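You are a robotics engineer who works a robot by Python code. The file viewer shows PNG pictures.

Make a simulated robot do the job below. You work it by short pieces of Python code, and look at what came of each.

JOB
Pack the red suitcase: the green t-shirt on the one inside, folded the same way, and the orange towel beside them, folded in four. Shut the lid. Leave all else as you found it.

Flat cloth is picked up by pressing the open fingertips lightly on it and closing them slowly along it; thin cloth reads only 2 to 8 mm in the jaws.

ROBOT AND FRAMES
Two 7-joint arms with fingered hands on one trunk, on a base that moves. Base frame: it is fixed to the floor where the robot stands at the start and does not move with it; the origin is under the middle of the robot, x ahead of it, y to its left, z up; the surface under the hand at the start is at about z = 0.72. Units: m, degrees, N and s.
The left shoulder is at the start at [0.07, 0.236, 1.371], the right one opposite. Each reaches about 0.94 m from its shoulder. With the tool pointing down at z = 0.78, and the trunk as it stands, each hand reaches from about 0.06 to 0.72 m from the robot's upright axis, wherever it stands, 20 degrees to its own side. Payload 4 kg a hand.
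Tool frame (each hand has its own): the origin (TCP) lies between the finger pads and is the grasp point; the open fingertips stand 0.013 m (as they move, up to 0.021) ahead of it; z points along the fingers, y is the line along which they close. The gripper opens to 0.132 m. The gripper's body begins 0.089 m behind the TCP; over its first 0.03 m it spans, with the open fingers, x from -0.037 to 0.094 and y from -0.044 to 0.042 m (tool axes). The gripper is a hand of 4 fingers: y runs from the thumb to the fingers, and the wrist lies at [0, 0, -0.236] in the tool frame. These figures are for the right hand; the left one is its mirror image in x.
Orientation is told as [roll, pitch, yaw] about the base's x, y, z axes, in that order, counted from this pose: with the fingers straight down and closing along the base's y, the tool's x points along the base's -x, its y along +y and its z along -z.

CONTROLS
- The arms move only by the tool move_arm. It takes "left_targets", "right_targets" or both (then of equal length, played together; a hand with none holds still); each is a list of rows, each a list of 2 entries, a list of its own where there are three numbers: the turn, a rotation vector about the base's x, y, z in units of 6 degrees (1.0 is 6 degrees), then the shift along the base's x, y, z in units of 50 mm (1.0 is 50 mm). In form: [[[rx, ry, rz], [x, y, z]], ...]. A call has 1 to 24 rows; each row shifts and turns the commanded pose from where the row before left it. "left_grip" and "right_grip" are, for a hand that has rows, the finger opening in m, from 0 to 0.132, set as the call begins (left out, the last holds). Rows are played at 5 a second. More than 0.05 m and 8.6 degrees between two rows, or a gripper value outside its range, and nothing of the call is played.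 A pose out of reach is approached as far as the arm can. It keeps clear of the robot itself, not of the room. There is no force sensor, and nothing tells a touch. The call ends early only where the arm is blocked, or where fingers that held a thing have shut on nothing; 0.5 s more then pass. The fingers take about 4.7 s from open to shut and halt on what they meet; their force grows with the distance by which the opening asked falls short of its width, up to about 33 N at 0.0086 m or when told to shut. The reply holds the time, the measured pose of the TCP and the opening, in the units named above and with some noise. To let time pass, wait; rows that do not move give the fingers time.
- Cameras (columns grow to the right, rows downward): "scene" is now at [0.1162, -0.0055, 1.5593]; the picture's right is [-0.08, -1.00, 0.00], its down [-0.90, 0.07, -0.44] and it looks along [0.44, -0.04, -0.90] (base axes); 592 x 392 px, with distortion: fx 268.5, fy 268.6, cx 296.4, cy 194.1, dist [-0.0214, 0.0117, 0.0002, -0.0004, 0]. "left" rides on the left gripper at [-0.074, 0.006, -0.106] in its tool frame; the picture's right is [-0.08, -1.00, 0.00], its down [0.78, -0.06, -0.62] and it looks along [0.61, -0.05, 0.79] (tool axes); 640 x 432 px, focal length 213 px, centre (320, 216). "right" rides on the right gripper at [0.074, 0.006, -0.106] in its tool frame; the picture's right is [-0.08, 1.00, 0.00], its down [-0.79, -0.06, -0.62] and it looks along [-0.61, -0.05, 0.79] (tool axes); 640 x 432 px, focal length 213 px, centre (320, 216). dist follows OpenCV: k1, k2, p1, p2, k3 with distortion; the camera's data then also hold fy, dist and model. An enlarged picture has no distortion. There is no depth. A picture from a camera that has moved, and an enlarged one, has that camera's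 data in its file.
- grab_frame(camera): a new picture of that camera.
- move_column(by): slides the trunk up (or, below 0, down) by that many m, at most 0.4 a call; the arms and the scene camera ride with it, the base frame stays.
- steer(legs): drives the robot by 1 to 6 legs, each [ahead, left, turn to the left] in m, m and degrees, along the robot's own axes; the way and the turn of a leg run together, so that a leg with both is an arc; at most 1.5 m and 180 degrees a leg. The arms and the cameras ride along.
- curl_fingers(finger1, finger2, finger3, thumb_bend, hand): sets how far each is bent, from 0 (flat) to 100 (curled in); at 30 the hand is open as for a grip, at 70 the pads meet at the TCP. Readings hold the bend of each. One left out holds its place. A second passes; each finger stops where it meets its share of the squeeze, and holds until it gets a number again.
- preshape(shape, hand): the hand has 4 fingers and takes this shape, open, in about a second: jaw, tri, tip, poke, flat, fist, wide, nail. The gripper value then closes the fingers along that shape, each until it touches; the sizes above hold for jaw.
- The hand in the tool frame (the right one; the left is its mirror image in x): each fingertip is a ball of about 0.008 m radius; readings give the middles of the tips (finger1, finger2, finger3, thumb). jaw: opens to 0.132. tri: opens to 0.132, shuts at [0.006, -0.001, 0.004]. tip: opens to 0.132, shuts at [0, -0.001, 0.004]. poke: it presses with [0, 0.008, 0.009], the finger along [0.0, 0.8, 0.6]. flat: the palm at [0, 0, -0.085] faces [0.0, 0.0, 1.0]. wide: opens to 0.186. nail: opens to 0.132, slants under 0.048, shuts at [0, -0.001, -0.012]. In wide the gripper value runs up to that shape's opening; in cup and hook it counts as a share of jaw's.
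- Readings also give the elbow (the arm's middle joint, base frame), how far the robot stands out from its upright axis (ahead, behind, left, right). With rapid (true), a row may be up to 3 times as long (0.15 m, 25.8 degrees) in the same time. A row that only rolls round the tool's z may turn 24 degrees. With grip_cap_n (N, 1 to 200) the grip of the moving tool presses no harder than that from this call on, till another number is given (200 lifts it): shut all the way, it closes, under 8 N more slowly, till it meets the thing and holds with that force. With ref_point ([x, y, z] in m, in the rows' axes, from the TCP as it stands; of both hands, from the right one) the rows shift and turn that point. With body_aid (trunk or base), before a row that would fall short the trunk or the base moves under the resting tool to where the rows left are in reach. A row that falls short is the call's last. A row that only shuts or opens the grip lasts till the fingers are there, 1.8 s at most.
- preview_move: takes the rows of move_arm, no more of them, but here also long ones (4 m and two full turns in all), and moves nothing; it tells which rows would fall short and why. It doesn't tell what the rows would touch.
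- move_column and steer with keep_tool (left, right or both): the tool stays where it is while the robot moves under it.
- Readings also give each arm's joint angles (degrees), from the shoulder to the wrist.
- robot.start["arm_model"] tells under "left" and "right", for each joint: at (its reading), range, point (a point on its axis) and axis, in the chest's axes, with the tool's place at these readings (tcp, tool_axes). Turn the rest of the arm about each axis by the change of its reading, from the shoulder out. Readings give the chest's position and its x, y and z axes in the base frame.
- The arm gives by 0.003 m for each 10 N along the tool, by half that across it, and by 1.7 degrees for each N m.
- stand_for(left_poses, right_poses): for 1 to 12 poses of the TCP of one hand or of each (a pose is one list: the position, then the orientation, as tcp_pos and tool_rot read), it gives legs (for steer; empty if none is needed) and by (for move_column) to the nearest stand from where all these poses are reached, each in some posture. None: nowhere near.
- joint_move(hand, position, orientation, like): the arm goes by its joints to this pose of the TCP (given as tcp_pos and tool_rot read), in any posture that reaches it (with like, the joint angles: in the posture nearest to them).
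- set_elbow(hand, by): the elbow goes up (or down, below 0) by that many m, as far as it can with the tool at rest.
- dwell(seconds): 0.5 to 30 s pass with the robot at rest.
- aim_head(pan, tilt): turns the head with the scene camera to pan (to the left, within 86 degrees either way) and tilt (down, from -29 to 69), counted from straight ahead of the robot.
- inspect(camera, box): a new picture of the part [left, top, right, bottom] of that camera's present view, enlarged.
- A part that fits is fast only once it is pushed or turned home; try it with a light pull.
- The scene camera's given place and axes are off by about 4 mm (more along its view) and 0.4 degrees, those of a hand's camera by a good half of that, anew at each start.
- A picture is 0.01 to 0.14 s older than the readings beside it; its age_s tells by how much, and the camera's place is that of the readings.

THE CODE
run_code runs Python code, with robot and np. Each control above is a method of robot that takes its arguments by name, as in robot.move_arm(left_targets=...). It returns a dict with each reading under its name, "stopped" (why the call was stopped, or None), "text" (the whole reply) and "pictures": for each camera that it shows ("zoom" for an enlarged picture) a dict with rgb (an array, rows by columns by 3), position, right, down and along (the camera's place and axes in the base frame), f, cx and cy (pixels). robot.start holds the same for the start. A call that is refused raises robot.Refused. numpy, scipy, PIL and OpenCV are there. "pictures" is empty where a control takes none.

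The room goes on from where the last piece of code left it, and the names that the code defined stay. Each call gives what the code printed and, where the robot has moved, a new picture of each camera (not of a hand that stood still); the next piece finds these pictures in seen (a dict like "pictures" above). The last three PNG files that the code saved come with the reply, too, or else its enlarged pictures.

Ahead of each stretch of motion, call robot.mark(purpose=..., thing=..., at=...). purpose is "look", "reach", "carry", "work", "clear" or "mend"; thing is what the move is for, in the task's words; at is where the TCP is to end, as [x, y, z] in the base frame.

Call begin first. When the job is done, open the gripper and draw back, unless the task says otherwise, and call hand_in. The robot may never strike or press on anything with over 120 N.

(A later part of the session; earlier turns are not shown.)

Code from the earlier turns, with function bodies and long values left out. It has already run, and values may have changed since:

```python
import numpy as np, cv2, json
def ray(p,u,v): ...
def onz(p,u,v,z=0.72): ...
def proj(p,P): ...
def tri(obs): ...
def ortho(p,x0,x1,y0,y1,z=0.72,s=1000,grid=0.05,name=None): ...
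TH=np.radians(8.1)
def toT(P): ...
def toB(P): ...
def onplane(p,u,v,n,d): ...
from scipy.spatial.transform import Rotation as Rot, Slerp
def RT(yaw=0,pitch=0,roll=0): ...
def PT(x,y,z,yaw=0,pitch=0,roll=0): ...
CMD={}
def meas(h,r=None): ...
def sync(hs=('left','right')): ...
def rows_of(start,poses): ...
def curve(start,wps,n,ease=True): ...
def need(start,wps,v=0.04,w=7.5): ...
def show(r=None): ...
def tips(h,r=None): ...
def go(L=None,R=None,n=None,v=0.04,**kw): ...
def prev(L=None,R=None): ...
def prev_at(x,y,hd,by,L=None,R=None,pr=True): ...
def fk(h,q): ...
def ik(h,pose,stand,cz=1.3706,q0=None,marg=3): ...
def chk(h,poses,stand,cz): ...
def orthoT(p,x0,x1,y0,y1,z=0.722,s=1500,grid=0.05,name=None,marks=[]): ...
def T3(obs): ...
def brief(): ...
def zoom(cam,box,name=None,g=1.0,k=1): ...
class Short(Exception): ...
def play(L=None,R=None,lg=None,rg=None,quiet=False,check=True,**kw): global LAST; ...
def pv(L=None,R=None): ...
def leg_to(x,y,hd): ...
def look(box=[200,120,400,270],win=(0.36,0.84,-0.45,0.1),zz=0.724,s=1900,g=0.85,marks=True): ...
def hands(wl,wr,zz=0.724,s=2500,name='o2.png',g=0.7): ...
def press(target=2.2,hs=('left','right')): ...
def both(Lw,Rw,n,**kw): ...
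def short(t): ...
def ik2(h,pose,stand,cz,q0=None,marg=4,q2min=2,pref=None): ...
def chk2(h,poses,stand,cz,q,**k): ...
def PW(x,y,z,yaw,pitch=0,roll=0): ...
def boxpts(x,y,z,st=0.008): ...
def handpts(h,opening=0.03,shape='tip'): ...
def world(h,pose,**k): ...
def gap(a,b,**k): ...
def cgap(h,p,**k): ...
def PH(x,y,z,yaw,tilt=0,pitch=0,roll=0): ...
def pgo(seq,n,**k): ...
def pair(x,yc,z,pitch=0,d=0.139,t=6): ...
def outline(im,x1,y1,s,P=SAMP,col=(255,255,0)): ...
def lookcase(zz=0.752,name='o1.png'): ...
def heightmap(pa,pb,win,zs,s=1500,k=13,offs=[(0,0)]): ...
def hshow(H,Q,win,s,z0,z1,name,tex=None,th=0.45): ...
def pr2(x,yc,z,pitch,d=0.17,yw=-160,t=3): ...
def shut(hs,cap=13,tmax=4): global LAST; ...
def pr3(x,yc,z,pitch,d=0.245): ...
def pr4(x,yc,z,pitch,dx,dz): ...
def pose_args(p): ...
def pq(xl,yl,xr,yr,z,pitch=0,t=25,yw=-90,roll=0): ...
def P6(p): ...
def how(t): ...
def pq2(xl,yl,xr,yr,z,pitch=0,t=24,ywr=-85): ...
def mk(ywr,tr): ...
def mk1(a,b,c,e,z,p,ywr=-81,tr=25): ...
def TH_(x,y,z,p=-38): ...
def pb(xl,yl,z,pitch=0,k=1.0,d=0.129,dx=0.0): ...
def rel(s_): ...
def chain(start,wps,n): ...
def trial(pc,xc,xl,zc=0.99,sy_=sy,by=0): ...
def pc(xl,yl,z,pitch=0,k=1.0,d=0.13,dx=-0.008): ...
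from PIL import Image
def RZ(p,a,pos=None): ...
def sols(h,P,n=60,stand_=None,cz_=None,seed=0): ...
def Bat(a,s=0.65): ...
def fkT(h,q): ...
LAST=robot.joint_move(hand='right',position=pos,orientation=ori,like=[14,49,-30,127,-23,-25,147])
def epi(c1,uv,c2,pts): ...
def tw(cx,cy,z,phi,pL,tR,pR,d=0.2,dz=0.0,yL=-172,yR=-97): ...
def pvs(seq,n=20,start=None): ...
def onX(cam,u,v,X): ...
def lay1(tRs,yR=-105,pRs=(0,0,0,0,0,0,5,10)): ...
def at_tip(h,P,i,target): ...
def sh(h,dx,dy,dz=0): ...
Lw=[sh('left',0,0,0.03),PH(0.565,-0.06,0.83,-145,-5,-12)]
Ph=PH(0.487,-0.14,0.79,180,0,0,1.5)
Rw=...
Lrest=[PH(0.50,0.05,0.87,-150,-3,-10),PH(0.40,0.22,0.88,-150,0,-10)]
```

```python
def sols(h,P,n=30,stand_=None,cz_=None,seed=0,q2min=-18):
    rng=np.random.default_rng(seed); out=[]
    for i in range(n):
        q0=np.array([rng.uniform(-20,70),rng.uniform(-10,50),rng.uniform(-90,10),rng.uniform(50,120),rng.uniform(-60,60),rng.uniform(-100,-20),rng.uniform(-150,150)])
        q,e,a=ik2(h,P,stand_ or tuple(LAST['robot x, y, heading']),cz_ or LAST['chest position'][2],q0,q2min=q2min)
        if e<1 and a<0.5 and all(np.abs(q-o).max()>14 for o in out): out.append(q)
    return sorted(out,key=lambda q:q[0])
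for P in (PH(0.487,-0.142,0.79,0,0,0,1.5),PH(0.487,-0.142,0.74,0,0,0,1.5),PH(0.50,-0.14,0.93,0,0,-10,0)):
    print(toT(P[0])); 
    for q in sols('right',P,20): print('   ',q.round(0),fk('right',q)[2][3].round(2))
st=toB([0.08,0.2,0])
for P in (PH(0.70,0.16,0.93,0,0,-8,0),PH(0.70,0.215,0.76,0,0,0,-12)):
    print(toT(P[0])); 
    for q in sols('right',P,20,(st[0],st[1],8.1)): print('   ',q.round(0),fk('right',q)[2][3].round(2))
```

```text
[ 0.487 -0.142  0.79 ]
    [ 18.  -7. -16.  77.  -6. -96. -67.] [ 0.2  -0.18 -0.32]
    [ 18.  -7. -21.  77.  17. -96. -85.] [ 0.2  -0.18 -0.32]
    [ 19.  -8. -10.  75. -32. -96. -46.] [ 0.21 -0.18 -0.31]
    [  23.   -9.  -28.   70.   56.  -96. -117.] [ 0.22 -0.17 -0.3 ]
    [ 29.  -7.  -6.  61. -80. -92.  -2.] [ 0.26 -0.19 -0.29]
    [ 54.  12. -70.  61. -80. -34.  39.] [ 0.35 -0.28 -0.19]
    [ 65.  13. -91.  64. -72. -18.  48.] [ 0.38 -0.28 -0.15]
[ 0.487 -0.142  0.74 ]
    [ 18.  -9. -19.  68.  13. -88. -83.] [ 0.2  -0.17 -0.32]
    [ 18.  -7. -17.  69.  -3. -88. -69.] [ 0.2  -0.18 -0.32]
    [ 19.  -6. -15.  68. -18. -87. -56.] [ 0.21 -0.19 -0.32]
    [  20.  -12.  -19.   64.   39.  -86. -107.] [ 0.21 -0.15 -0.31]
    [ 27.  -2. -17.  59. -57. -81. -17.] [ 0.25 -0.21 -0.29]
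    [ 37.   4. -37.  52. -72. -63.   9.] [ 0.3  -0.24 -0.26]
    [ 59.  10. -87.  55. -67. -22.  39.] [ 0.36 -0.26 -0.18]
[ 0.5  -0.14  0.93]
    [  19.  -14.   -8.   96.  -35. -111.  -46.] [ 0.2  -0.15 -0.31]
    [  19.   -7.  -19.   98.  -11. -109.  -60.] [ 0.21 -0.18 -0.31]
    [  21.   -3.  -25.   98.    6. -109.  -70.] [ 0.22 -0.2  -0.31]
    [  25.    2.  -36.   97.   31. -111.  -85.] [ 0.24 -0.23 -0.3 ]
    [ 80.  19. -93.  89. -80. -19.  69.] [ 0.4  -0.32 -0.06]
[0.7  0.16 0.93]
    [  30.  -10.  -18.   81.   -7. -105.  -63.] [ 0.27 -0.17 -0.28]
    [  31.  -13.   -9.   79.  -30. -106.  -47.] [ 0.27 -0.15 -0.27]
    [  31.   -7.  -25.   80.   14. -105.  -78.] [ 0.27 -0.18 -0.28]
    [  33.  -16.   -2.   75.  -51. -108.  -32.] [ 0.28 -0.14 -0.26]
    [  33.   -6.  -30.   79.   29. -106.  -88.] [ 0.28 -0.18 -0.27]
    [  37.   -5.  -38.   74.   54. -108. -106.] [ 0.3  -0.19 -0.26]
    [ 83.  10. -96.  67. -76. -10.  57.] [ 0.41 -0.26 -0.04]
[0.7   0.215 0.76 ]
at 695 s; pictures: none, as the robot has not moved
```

```python
Lw=[PH(0.52,-0.11,0.82,-165,0,-6,0),PH(0.487,-0.142,0.78,180,0,0,1.5),PH(0.487,-0.142,0.738,180,0,0,1.5),PH(0.49,-0.14,0.83,180,0,0,0),PH(0.52,-0.05,0.93,180,0,-5,0),PH(0.55,0.10,0.96,180,0,-5,0)]
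print(how(pv(curve(CMD['left'],Lw,24),None)))
print((Rot.from_euler('z',-TH)*PH(0,0,0,180,0,0,25)[1]).apply([0,0,-1]))
for bx,by in ((0.085,-0.03),(0.085,0.03)):
    st=toB([bx,by,0])
    W=[PH(0.55+bx+0.057,0.10+by+0.082,0.96,180,0,-5,0),PH(0.70,0.16,0.95,180,0,-3,0),PH(0.70,0.11,0.85,180,0,0,0),PH(0.70,0.15,0.80,180,0,0,15),PH(0.70,0.185,0.76,180,0,0,30)]
    print(bx,by,how(prev_at(st[0],st[1],8.1,0,W,None,False)), [round(cgap('left',p,opening=0.03,shape='jaw'),3) for p in W[1:]])
    for P in W[2:]: print([q.round(0).tolist() for q in sols('left',P,8,(st[0],st[1],8.1))])
```

```text
OK
[-0.     -0.4226 -0.9063]
0.085 -0.03 OK [np.float64(0.136), np.float64(0.048), np.float64(0.047), np.float64(0.055)]
[[29.0, -4.0, -12.0, 72.0, 12.0, -101.0, -89.0], [29.0, -6.0, -3.0, 72.0, -19.0, -102.0, -66.0], [30.0, -7.0, 1.0, 70.0, -34.0, -102.0, -55.0], [35.0, -8.0, 9.0, 61.0, -64.0, -103.0, -29.0], [76.0, 16.0, -97.0, 57.0, -73.0, -5.0, 41.0]]
[[28.0, -9.0, 16.0, 66.0, -5.0, -94.0, -95.0], [32.0, -5.0, 22.0, 58.0, -52.0, -92.0, -54.0], [42.0, 9.0, -4.0, 43.0, -80.0, -65.0, -15.0], [47.0, 16.0, -28.0, 43.0, -80.0, -44.0, -3.0], [51.0, 20.0, -45.0, 44.0, -78.0, -29.0, 4.0], [62.0, 25.0, -77.0, 50.0, -69.0, -5.0, 18.0], [69.0, 26.0, -94.0, 54.0, -61.0, 6.0, 27.0]]
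[[35.0, -6.0, 40.0, 49.0, -14.0, -90.0, -104.0], [38.0, 3.0, 35.0, 35.0, -52.0, -81.0, -67.0], [44.0, 12.0, 16.0, 21.0, -64.0, -62.0, -50.0], [60.0, 18.0, -81.0, 17.0, -66.0, 22.0, -5.0], [66.0, 26.0, -106.0, 39.0, -46.0, 33.0, 22.0]]
0.085 0.03 OK [np.float64(0.136), np.float64(0.048), np.float64(0.047), np.float64(0.055)]
[[30.0, -8.0, -12.0, 68.0, -7.0, -100.0, -69.0], [31.0, -8.0, -18.0, 68.0, 15.0, -100.0, -86.0], [44.0, -7.0, -1.0, 47.0, -80.0, -94.0, -4.0], [74.0, 8.0, -94.0, 50.0, -75.0, -8.0, 42.0]]
[[27.0, -12.0, 9.0, 66.0, 2.0, -93.0, -94.0], [28.0, -12.0, 12.0, 65.0, -13.0, -92.0, -82.0], [31.0, -9.0, 15.0, 59.0, -45.0, -90.0, -54.0], [41.0, 4.0, -6.0, 44.0, -76.0, -68.0, -13.0], [51.0, 14.0, -44.0, 44.0, -76.0, -33.0, 7.0], [63.0, 19.0, -81.0, 50.0, -67.0, -5.0, 25.0], [70.0, 20.0, -98.0, 54.0, -59.0, 6.0, 34.0]]
[[36.0, -3.0, 32.0, 41.0, -50.0, -81.0, -64.0], [42.0, 7.0, 12.0, 28.0, -66.0, -61.0, -42.0], [50.0, 12.0, -20.0, 18.0, -70.0, -32.0, -27.0], [54.0, 14.0, -47.0, 19.0, -70.0, -9.0, -15.0], [62.0, 22.0, -93.0, 39.0, -53.0, 23.0, 18.0], [68.0, 23.0, -111.0, 46.0, -39.0, 30.0, 33.0]]
at 695 s; pictures: scene
```

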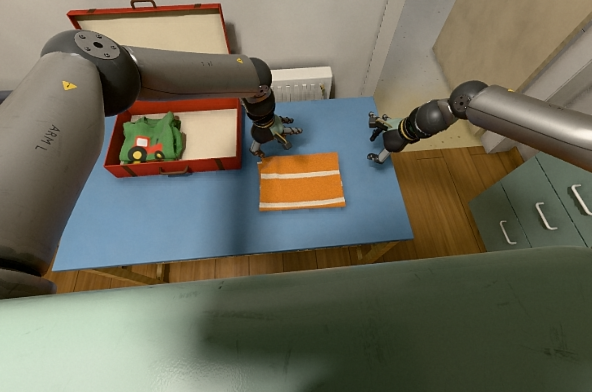

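```python
robot.mark(purpose='reach',thing='orange towel',at=[float(v) for v in toB([0.487,-0.145,0.738])])
LAST=robot.preshape(shape='jaw',hand='left')
go([PH(0.52,-0.11,0.825,-165,0,-6,0),PH(0.487,-0.145,0.79,180,0,0,1.5)],None,n=12,lg=0.055)
pl=robot.grab_frame(camera='left')['pictures']['left']
im=orthoT(pl,0.36,0.62,-0.32,0.03,z=0.730,s=3000,marks=tips('left')); Image.fromarray(im).save('o1.png')
```

```text
t 699.1 stopped None base [-0.0448, -0.089, 8.1] chest z 1.3346
  left T [ 0.4879 -0.1455  0.7903] rpy [  1.3  -0.2 179.9] err mm [ 0.9 -0.4  0.3] w 0.0551 bend [54.0, 54.0, 53.0, 53.0] q [78.8, -10.7, -125.0, 52.5, -55.4, 10.4, 69.9]
  right T [ 0.5204 -0.3704  0.8498] rpy [ 15.8  21.1 -99.4] err mm [ 0.5 -0.4 -0.2] w 0.0405 bend [5.0, 58.0, 0.0, 58.0] q [56.5, 58.4, -79.5, 92.3, -45.8, -10.3, 125.4]
at 699 s; pictures: scene, left, o1.png
```

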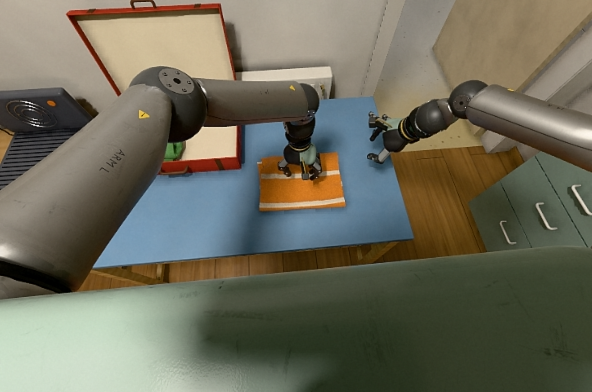

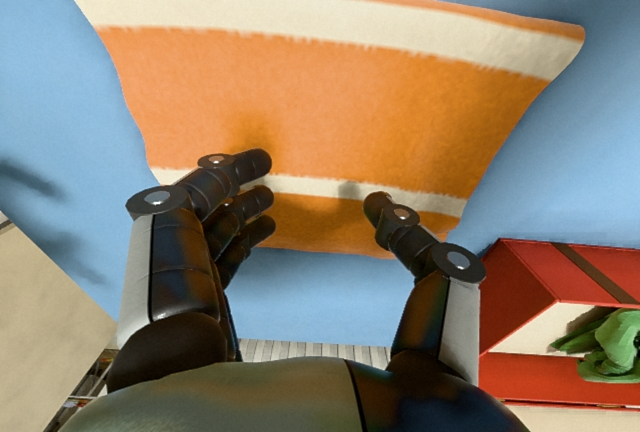

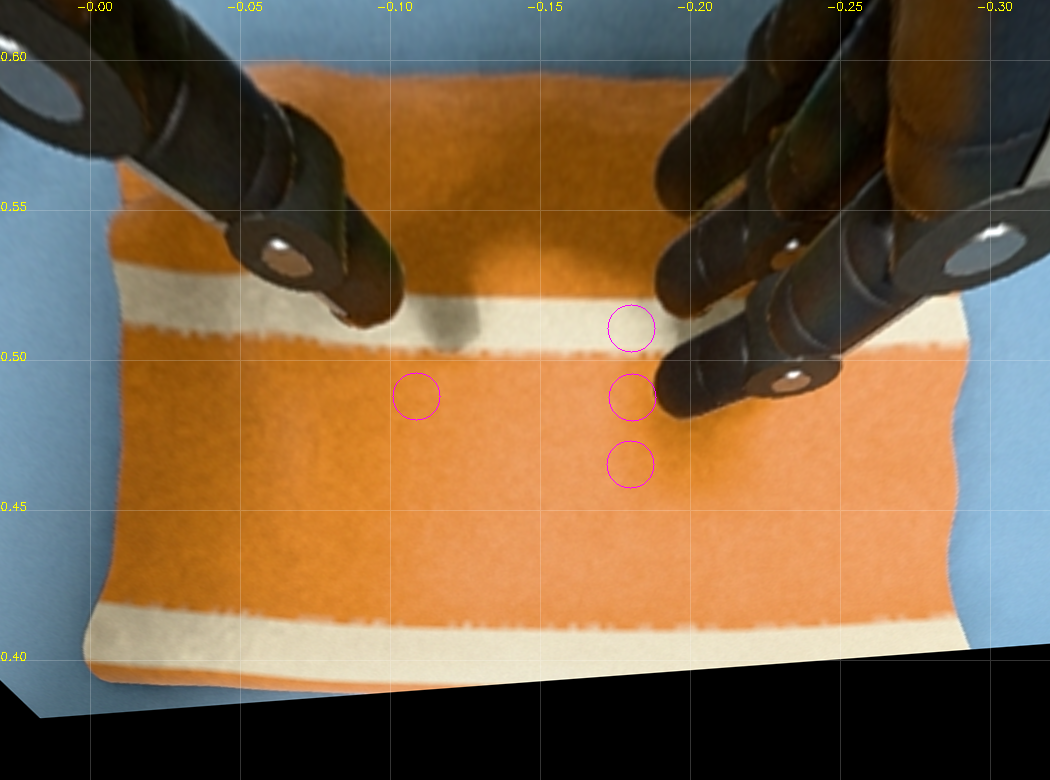

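```python
go([PH(0.486,-0.149,0.76,179,0,0,1.2),PH(0.486,-0.149,0.7385,179,0,0,1.2)],None,n=4,quiet=True); brief()
press(3.0,hs=('left',))
robot.mark(purpose='work',thing='orange towel',at=[float(v) for v in toB([0.49,-0.14,0.90])])
shut(['left'],cap=16)
print(LAST['left_bend'],LAST['left_fingertips'])
zt=look(box=[220,120,380,240],win=(0.33,0.66,-0.36,0.06),zz=0.731,s=2500,marks=False)
```

```text
700.4  | l cmd z 0.7385 dz 2.1 tipz [5.3 4.9 6.  3.3] tipy [ 34.7  35.1  34.7 -36.9] w 0.0553 | r cmd z 0.8500 dz 0.2 tipz [ -8.3   4.9 -13.    5. ] tipy [ 98.   28.3 102.5 -28.9] w 0.0405
704.1  | l cmd z 0.7385 dz 2.1 tipz [4.2 5.2 5.  1.3] tipy [  1.    9.8   3.5 -15.4] w 0.0083 | r cmd z 0.8500 dz -0.1 tipz [ -8.3   4.9 -13.    5. ] tipy [ 98.   28.3 102.5 -28.9] w 0.0405
[73.0, 69.0, 72.0, 64.0] [[-0.0228, 0.001, 0.0042], [0.0005, 0.0098, 0.0052], [0.023, 0.0035, 0.005], [-0.0003, -0.0154, 0.0013]]
at 704 s; pictures: scene, left, o1.png
```

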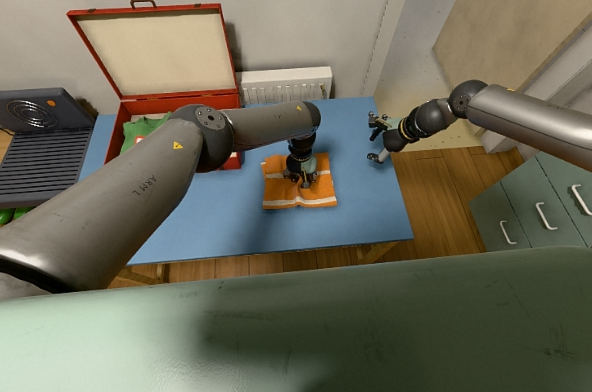

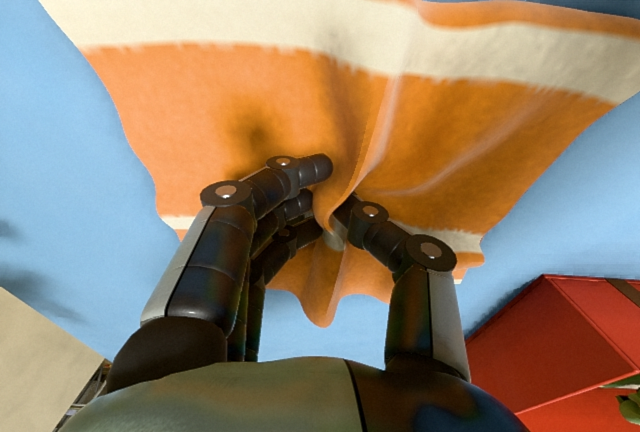

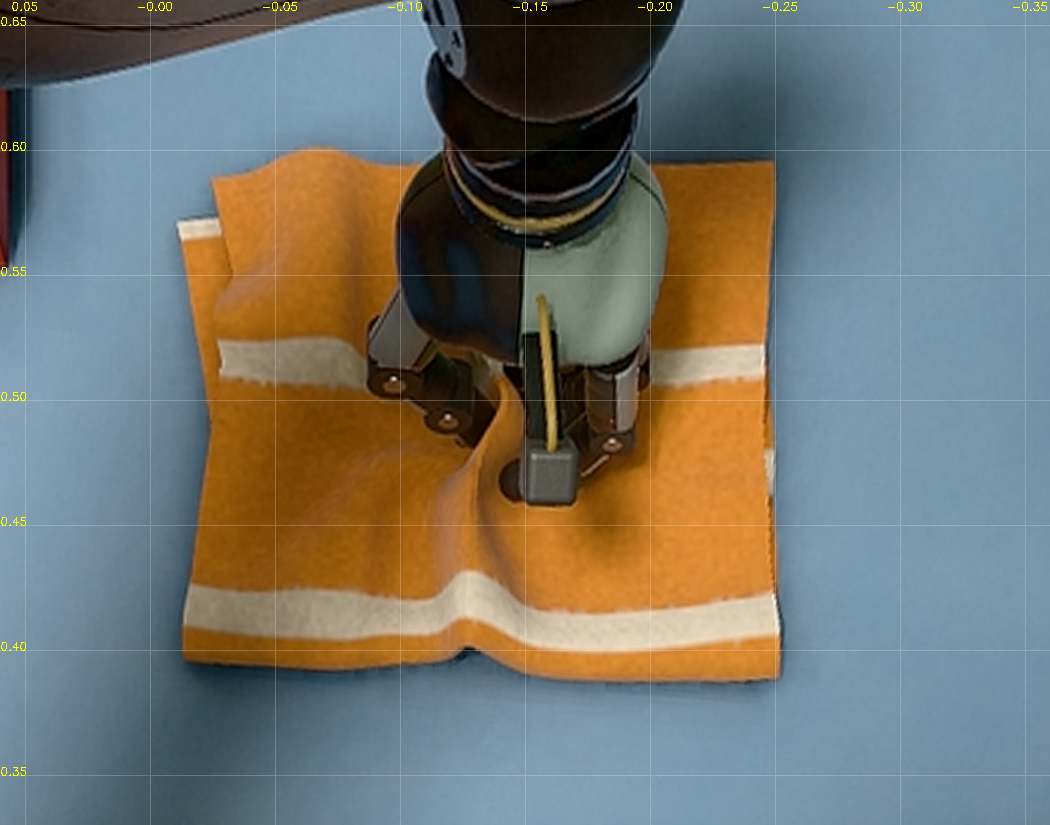

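```python
go([PH(0.486,-0.147,0.77,179,0,0,1),PH(0.488,-0.14,0.83,180,0,0,0),PH(0.495,-0.12,0.895,180,0,0,0)],None,n=9)
zt=zoom('scene',[230,110,370,230],'z1.png')
pl=robot.grab_frame(camera='left')['pictures']['left']
Image.fromarray(pl['rgb']).resize((1280,864)).save('left.png')
```

```text
t 706.7 stopped None base [-0.0448, -0.089, 8.1] chest z 1.3342
  left T [ 0.4958 -0.1207  0.8952] rpy [ -0.1   0.2 179.9] err mm [ 0.9 -0.5  0.2] w 0.0065 bend [73.0, 68.0, 73.0, 65.0] q [88.4, -1.8, -113.1, 67.5, -67.9, 6.7, 71.0]
  right T [ 0.5203 -0.3704  0.8497] rpy [ 15.8  21.1 -99.4] err mm [ 0.4 -0.4 -0.3] w 0.0405 bend [5.0, 58.0, 0.0, 58.0] q [56.5, 58.5, -79.4, 92.4, -45.8, -10.2, 125.4]
at 708 s; pictures: scene, left, z1.png, left.png
```

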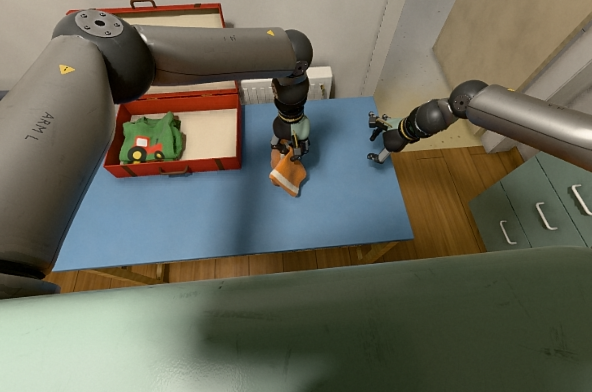

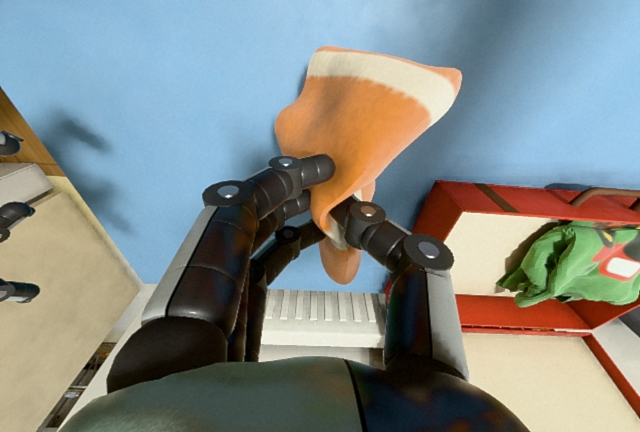

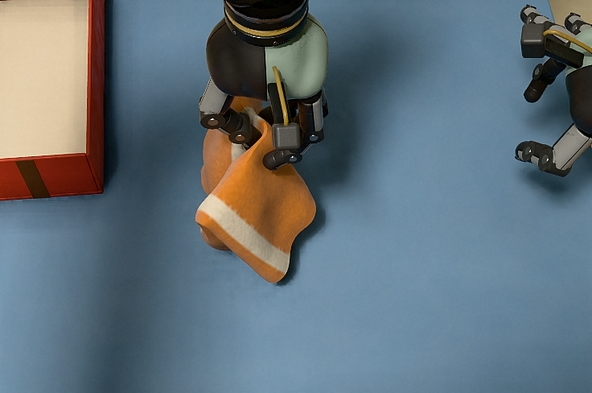

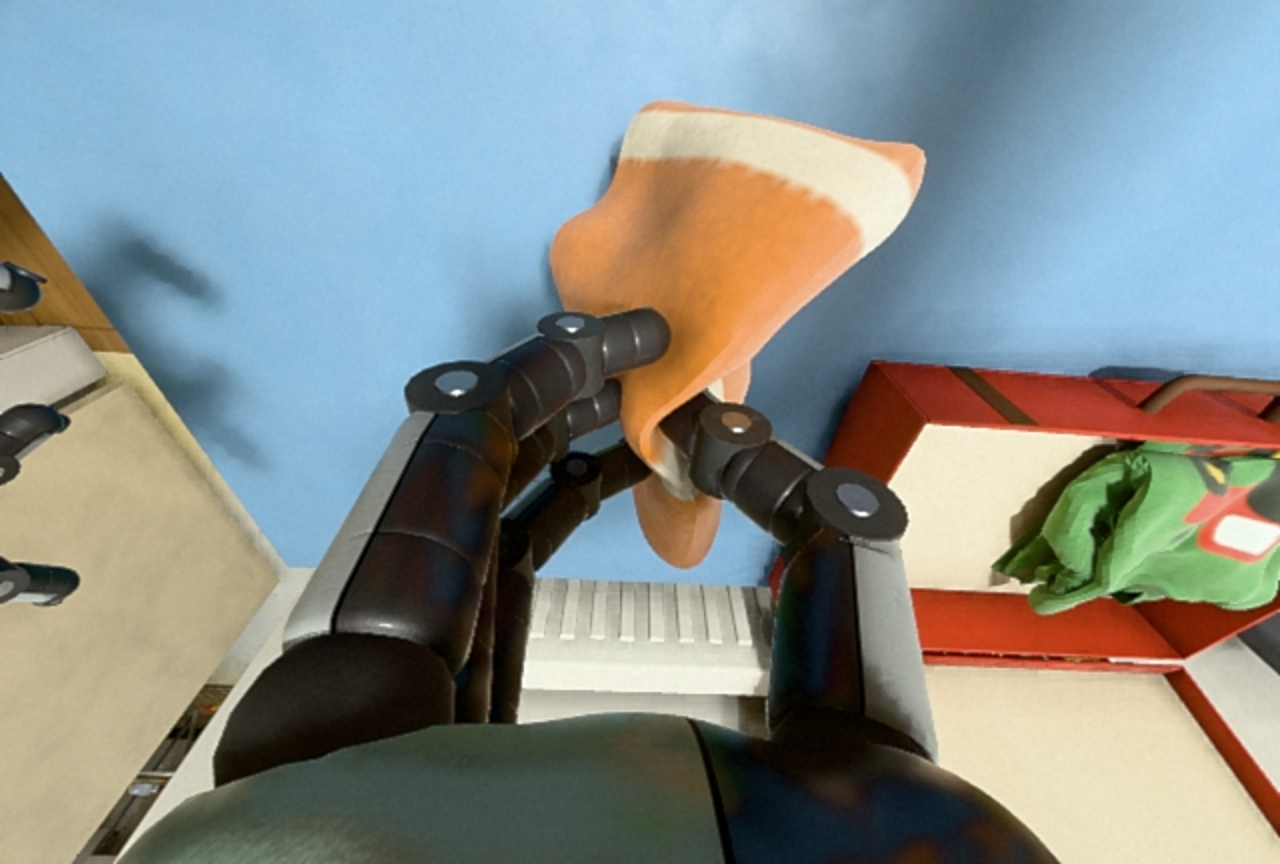

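```python
LAST=robot.curl_fingers(finger1=65,finger2=74,finger3=65,thumb_bend=74,hand='left')
print(LAST['left_bend'],LAST['left_fingertips'],LAST['left_gripper_width'])
zt=zoom('scene',[250,125,330,205],'z1.png')
im=Image.open('z1.png'); im.resize((im.width*2,im.height*2),Image.LANCZOS).save('z1.png')
pl=robot.grab_frame(camera='left')['pictures']['left']
Image.fromarray(pl['rgb']).resize((1280,864)).save('left.png')
```

```text
[65.0, 65.0, 65.0, 69.0] [[-0.0232, 0.0161, 0.0049], [0.0006, 0.0146, 0.0076], [0.0232, 0.0157, 0.0054], [-0.0001, -0.0098, 0.0033]] 0.0196
at 712 s; pictures: scene, left, z1.png, left.png
```

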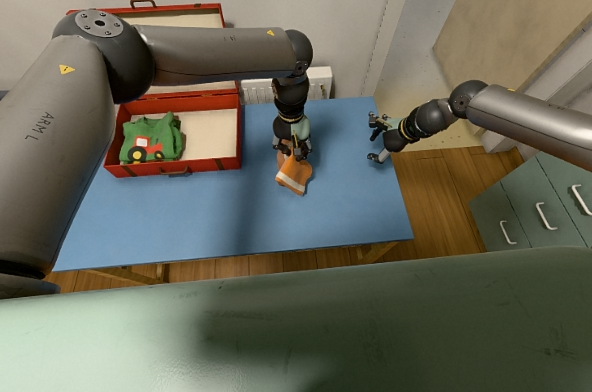

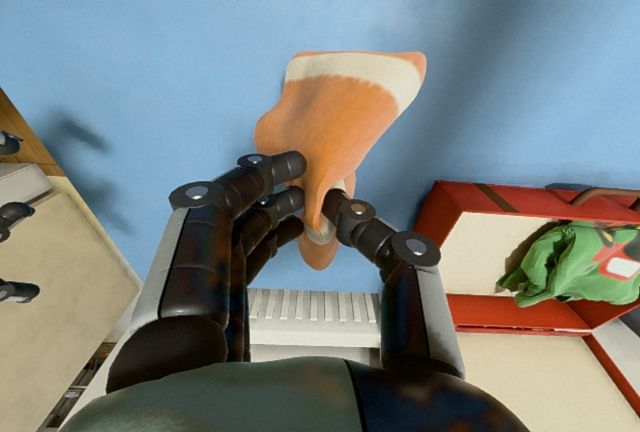

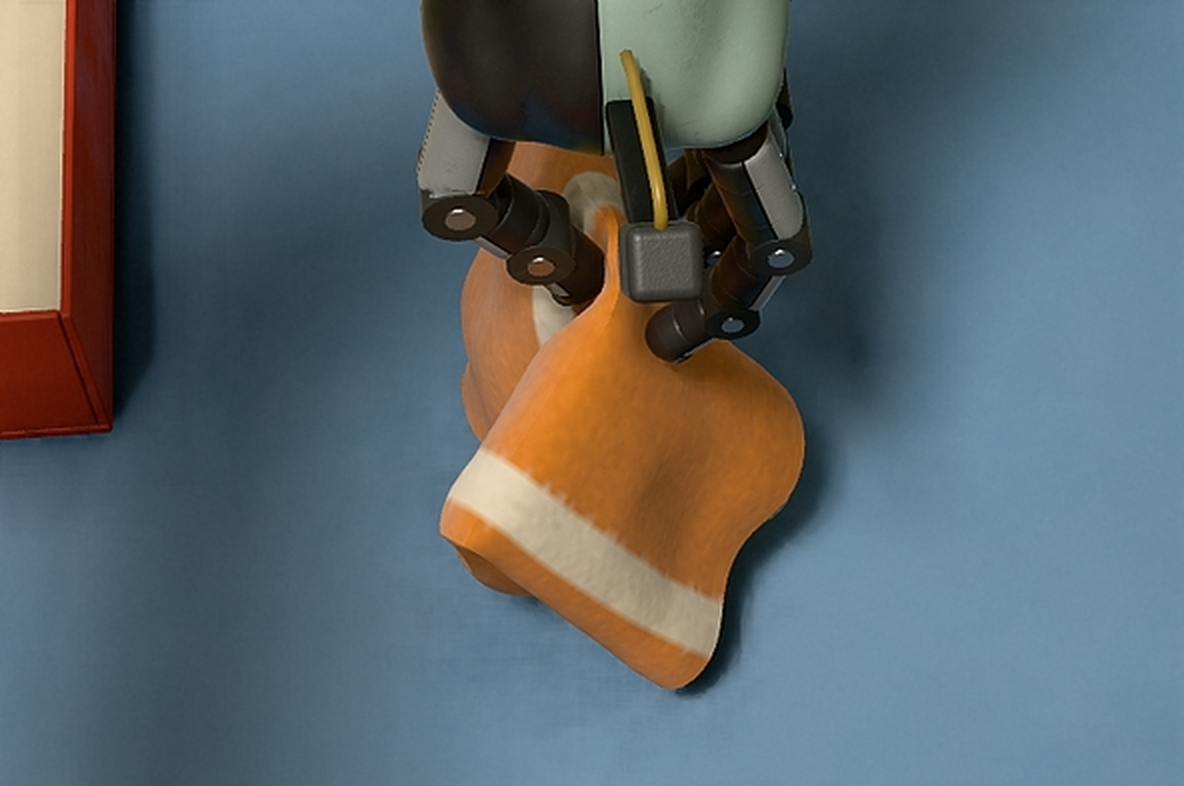

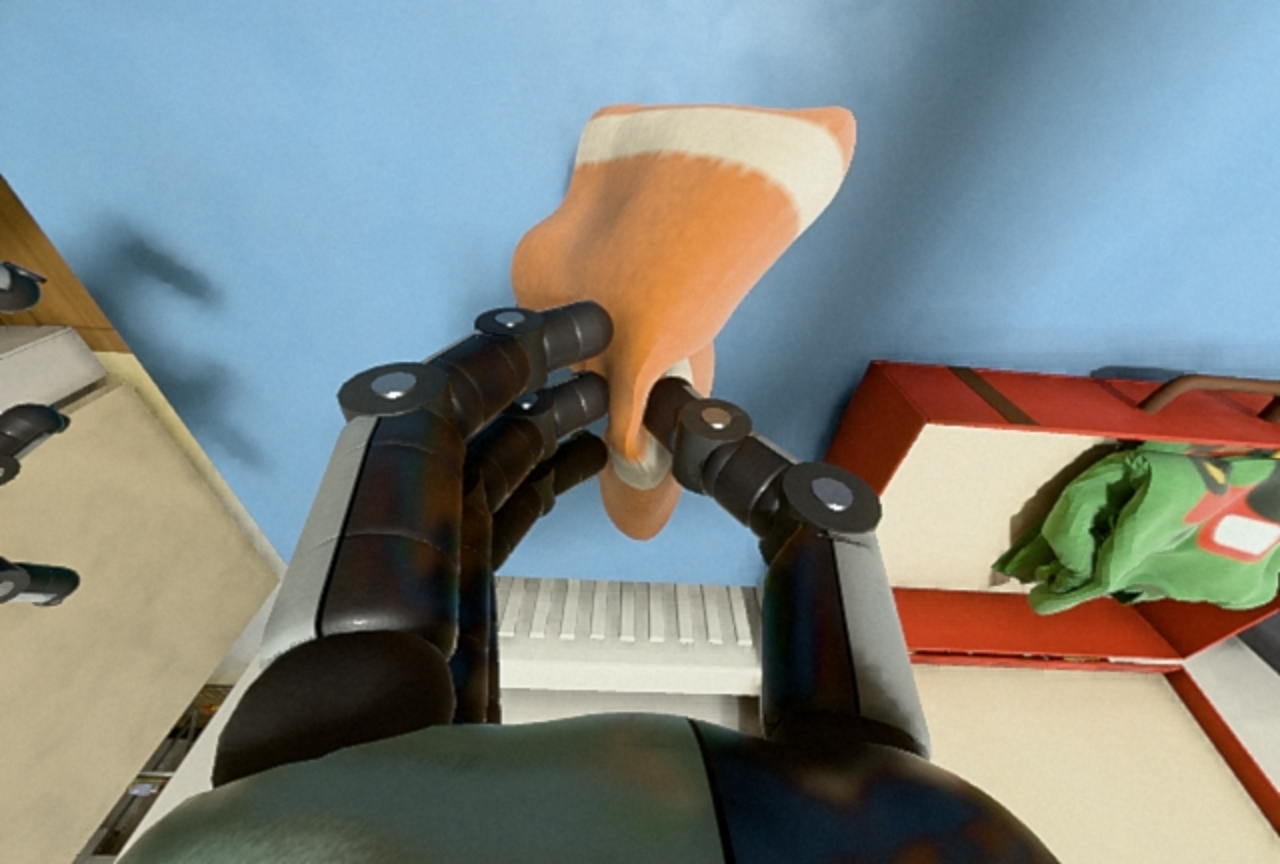

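```python
st=toB([0.085,-0.02,0])
robot.mark(purpose='carry',thing='orange towel',at=[float(v) for v in toB([0.70,0.16,0.92])])
LAST=robot.steer(legs=[leg_to(st[0],st[1],8.1)]); sync(); show()
print(toT([LAST['robot x, y, heading'][0],LAST['robot x, y, heading'][1],0]))
W=[PH(0.66,-0.03,0.97,180,0,-3,0),PH(0.69,0.08,0.995,180,0,-3,3),PH(0.705,0.17,0.97,180,0,-3,8),PH(0.705,0.16,0.91,180,0,-2,10),PH(0.705,0.12,0.88,180,0,0,15),PH(0.705,0.16,0.81,180,0,0,25),PH(0.705,0.20,0.76,180,0,0,35)]
print(how(pv(curve(CMD['left'],W,24),None)))
```

```text
t 714.2 stopped None base [0.0875, -0.0131, 8.0] chest z 1.3339
  left T [ 0.6392 -0.062   0.8948] rpy [ -0.1  -0.1 179.8] err mm [0. 0. 0.] w 0.0196 bend [65.0, 65.0, 65.0, 70.0] q [88.3, -1.9, -113.1, 67.4, -67.9, 6.9, 70.9]
  right T [ 0.6635 -0.3114  0.8497] rpy [ 15.8  21.1 -99.6] err mm [0. 0. 0.] w 0.0405 bend [5.0, 58.0, 0.0, 58.0] q [56.5, 58.5, -79.4, 92.4, -45.8, -10.2, 125.4]
[ 0.0848 -0.0253  0.    ]
OK
at 715 s; pictures: scene, right, left
```

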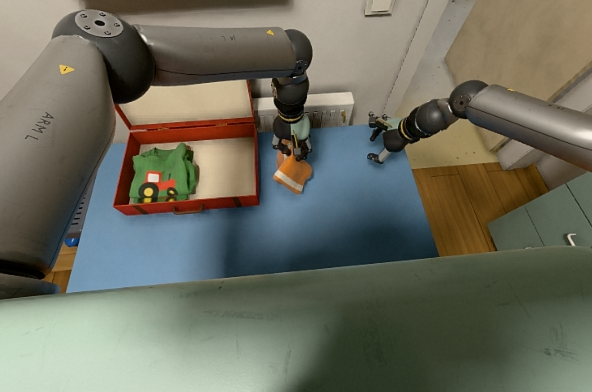

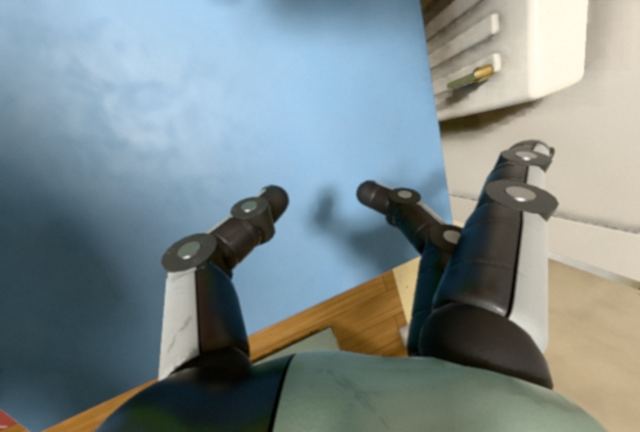

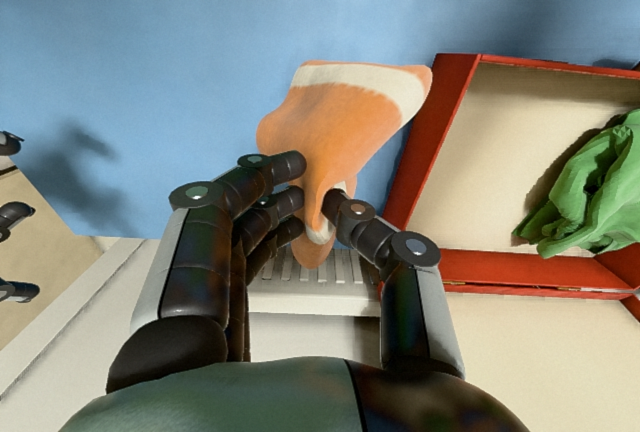

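```python
go([PH(0.66,-0.035,0.97,180,0,-3,0),PH(0.69,0.08,0.995,180,0,-3,3),PH(0.705,0.17,0.97,180,0,-3,8),PH(0.705,0.172,0.915,180,0,-2,10)],None,n=16)
zt=zoom('scene',[160,115,290,225],'z1.png')
im=Image.open('z1.png'); im.resize((im.width*2,im.height*2),Image.LANCZOS).save('z1.png')
pl=robot.grab_frame(camera='left')['pictures']['left']
Image.fromarray(pl['rgb']).resize((1280,864)).save('left.png')
```

```text
t 721.9 stopped None base [0.0874, -0.0131, 8.0] chest z 1.3344
  left T [0.7055 0.1726 0.9145] rpy [  10.     2.3 -179.8] err mm [ 0.4  0.7 -0.5] w 0.0189 bend [65.0, 64.0, 65.0, 70.0] q [92.0, 32.3, -115.2, 76.8, -57.7, 12.1, 47.2]
  right T [ 0.6633 -0.3112  0.8499] rpy [ 15.8  21.1 -99.6] err mm [-0.3  0.2  0.2] w 0.0405 bend [5.0, 58.0, 0.0, 58.0] q [56.5, 58.5, -79.4, 92.3, -45.7, -10.1, 125.3]
at 723 s; pictures: scene, left, z1.png, left.png
```

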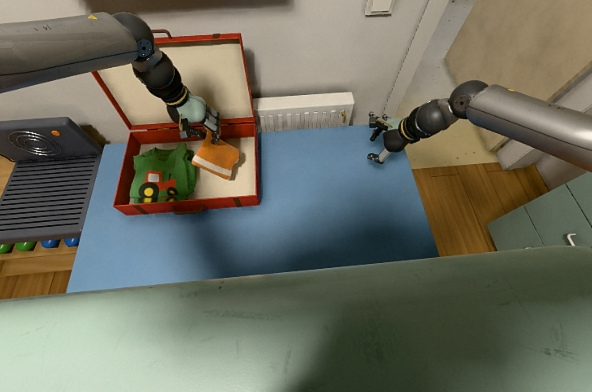

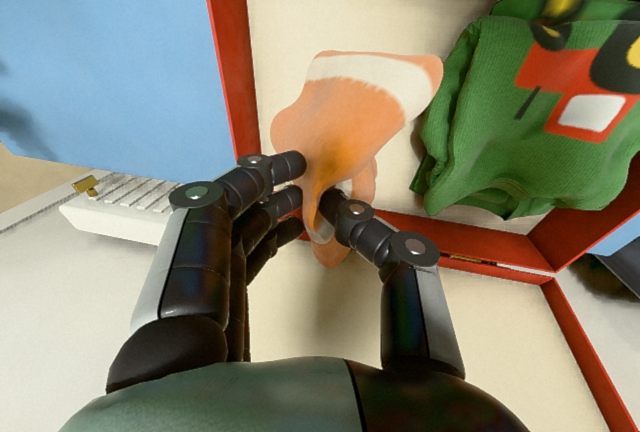

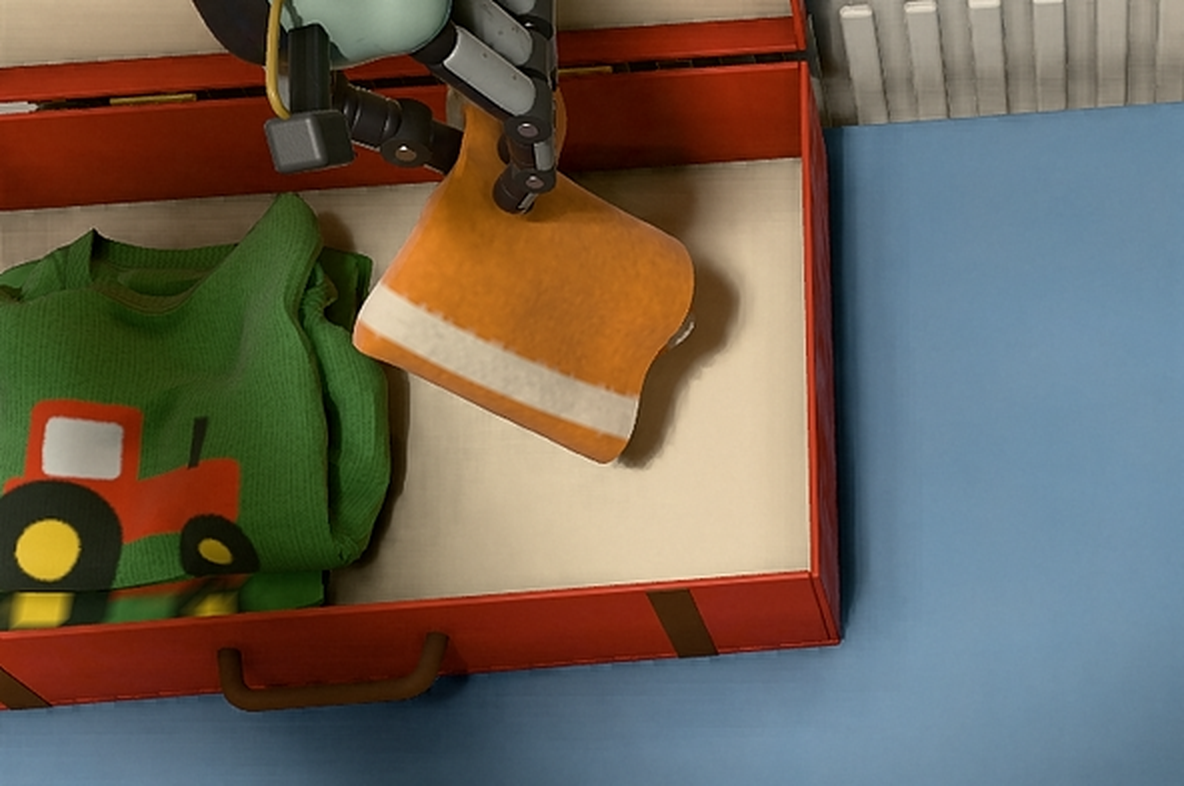

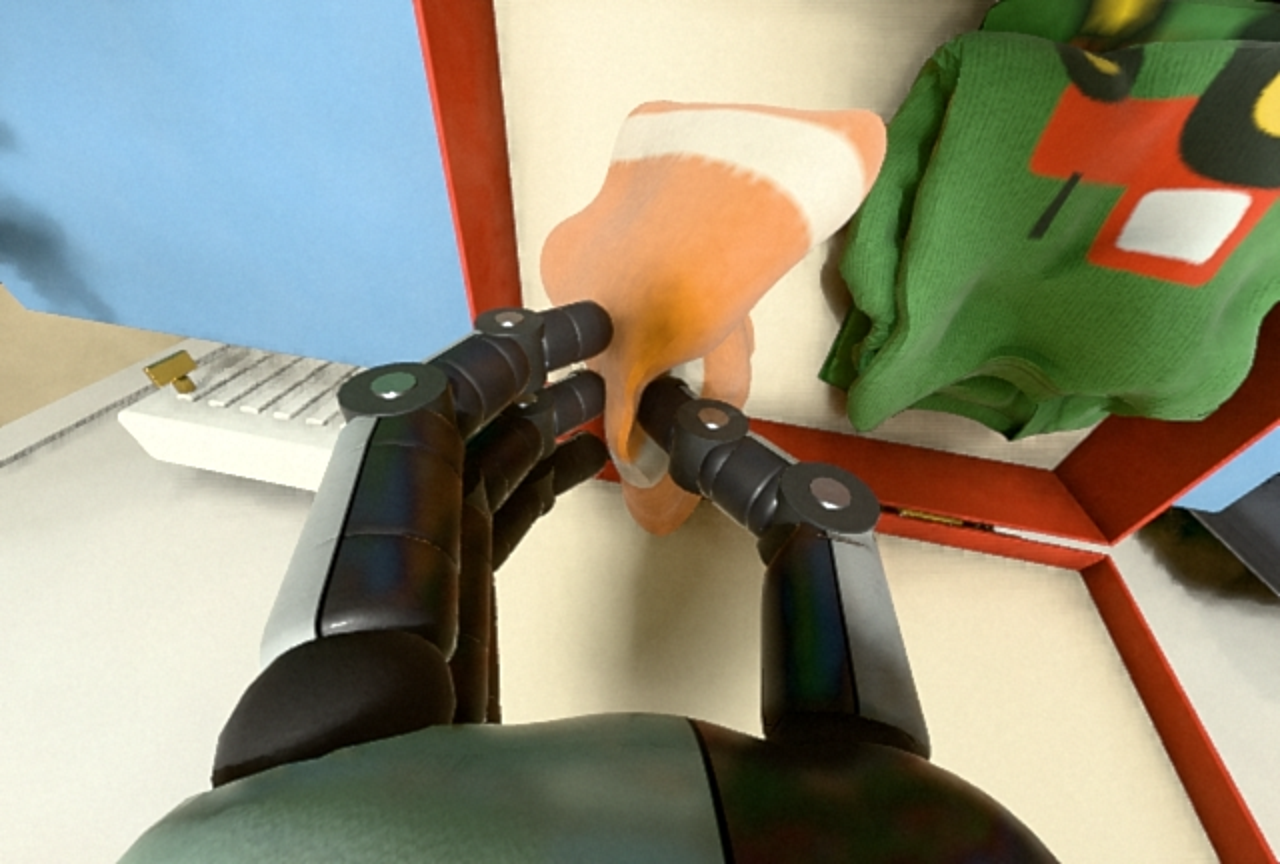

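```python
W=[PH(0.705,0.13,0.905,180,0,-2,12),PH(0.705,0.125,0.87,180,0,0,18),PH(0.705,0.155,0.825,180,0,0,26),PH(0.705,0.185,0.785,180,0,0,34)]
print([round(cgap('left',p,opening=0.02,shape='jaw'),3) for p in W])
robot.mark(purpose='carry',thing='orange towel',at=[float(v) for v in toB([0.705,0.195,0.76])])
go(W,None,n=13)
zt=zoom('scene',[160,115,290,225],'z1.png')
im=Image.open('z1.png'); im.resize((im.width*2,im.height*2),Image.LANCZOS).save('z1.png')
pl=robot.grab_frame(camera='left')['pictures']['left']
Image.fromarray(pl['rgb']).resize((1280,864)).save('left.png')
```

```text
[np.float64(0.112), np.float64(0.08), np.float64(0.073), np.float64(0.074)]
t 726.0 stopped None base [0.0874, -0.0131, 8.0] chest z 1.3322
  left T [0.7045 0.1866 0.7854] rpy [ 33.9   0.2 179.9] err mm [-0.7  1.5  0.4] w 0.0178 bend [65.0, 63.0, 65.0, 71.0] q [71.0, 30.8, -114.0, 48.7, -36.0, 38.3, 31.4]
  right T [ 0.6631 -0.3111  0.85  ] rpy [ 15.8  21.1 -99.6] err mm [-0.5  0.2  0.3] w 0.0405 bend [5.0, 58.0, 0.0, 58.0] q [56.7, 58.6, -79.4, 92.5, -46.0, -10.1, 125.5]
at 726 s; pictures: scene, left, z1.png, left.png
```

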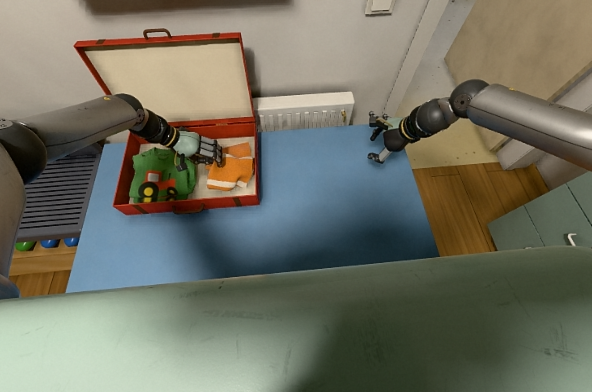

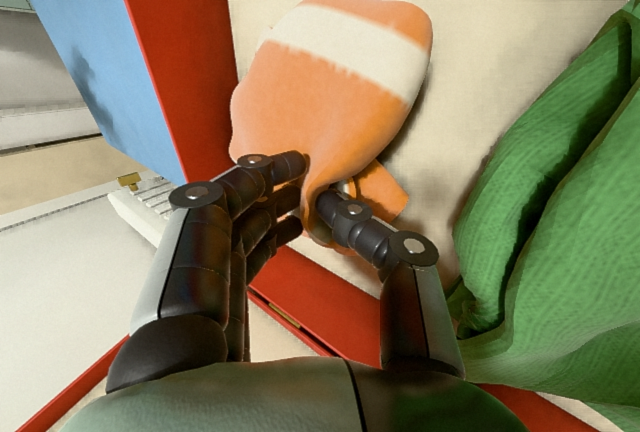

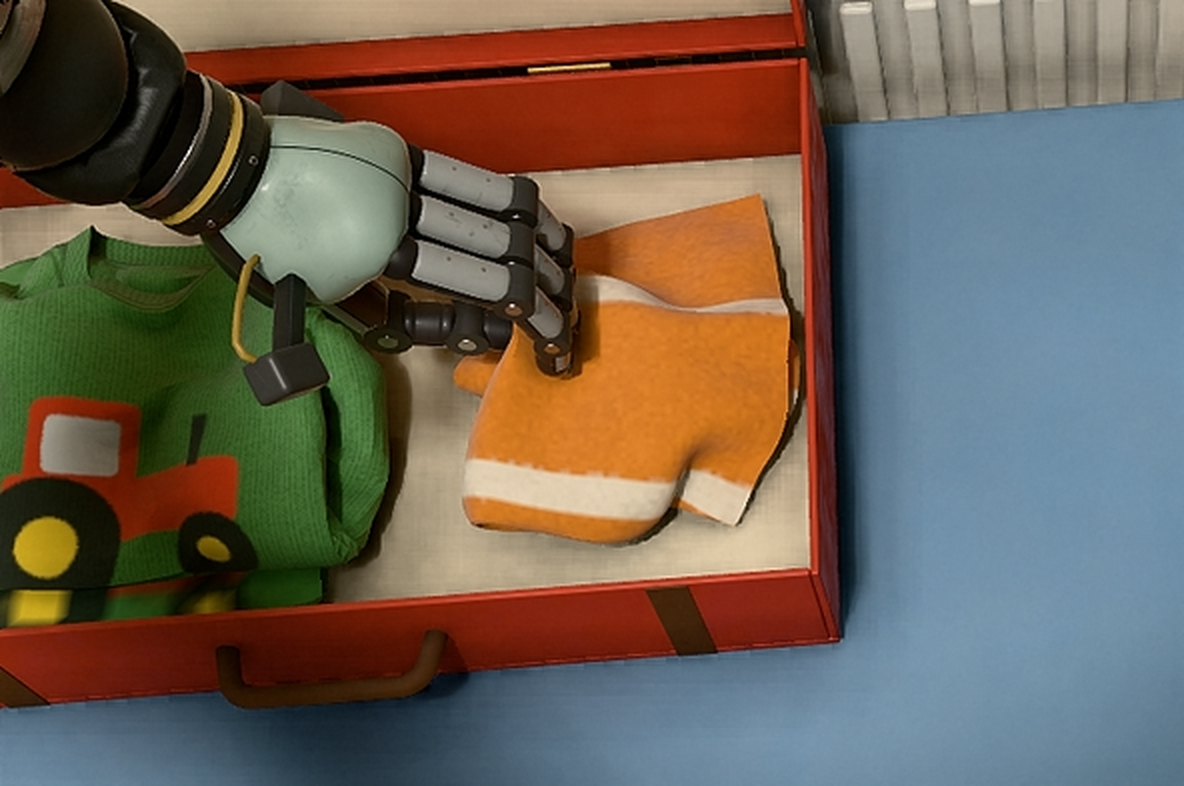

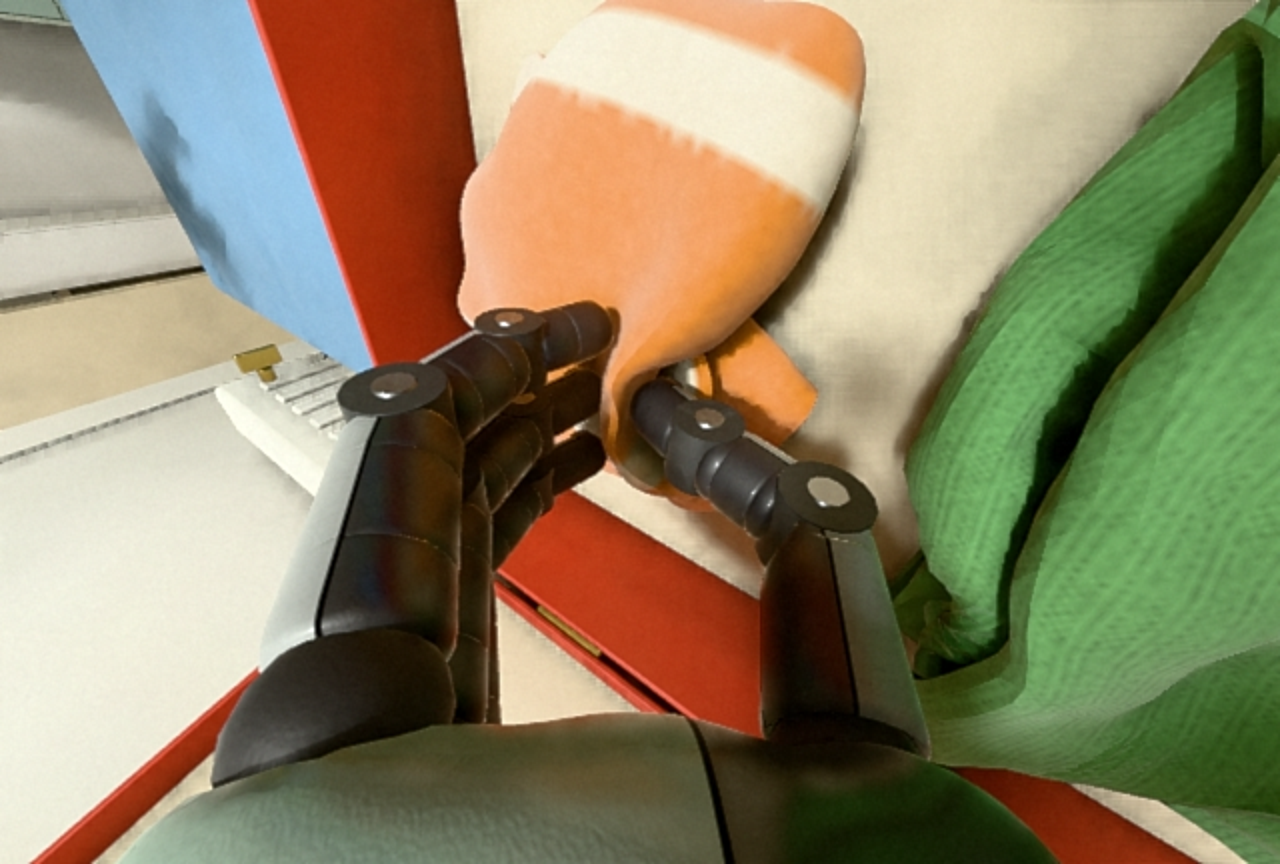

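```python
W1=[PH(0.705,0.165,0.84,180,0,0,25),PH(0.705,0.12,0.93,180,0,-2,14),PH(0.705,0.05,0.975,180,0,-3,10),PH(0.705,-0.025,0.95,180,0,-3,10),PH(0.705,-0.03,0.895,180,0,-2,12)]
W2=[PH(0.705,0.025,0.878,180,0,0,20),PH(0.705,0.08,0.845,180,0,0,32),PH(0.705,0.128,0.80,180,0,0,40),PH(0.705,0.165,0.778,180,0,0,38),PH(0.705,0.195,0.77,180,0,0,32)]
print(how(pv(curve(CMD['left'],W1+W2,24),None)),[round(cgap('left',p,opening=0.02,shape='jaw'),3) for p in W1+W2])
robot.mark(purpose='mend',thing='orange towel',at=[float(v) for v in W2[-1][0]])
go(W1,None,n=15)
zt=zoom('scene',[200,115,330,225],'z1.png')
im=Image.open('z1.png'); im.resize((im.width*2,im.height*2),Image.LANCZOS).save('z1.png')
pl=robot.grab_frame(camera='left')['pictures']['left']
Image.fromarray(pl['rgb']).resize((1280,864)).save('left.png')
```

```text
OK [np.float64(0.089), np.float64(0.129), np.float64(0.138), np.float64(0.145), np.float64(0.104), np.float64(0.067), np.float64(0.04), np.float64(0.041), np.float64(0.065), np.float64(0.064)]
t 730.1 stopped None base [0.0874, -0.0131, 8.0] chest z 1.3371
  left T [ 0.7051 -0.0291  0.8954] rpy [ 11.9   2.1 180. ] err mm [0.  0.9 0.4] w 0.0184 bend [65.0, 64.0, 65.0, 71.0] q [86.1, 8.0, -110.9, 63.2, -57.5, 10.3, 58.7]
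  right T [ 0.6632 -0.3119  0.8497] rpy [ 15.8  21.1 -99.6] err mm [-0.3 -0.5  0. ] w 0.0405 bend [5.0, 58.0, 0.0, 58.0] q [56.3, 58.3, -79.6, 92.0, -45.4, -10.2, 125.1]
at 732 s; pictures: scene, left, z1.png, left.png
```

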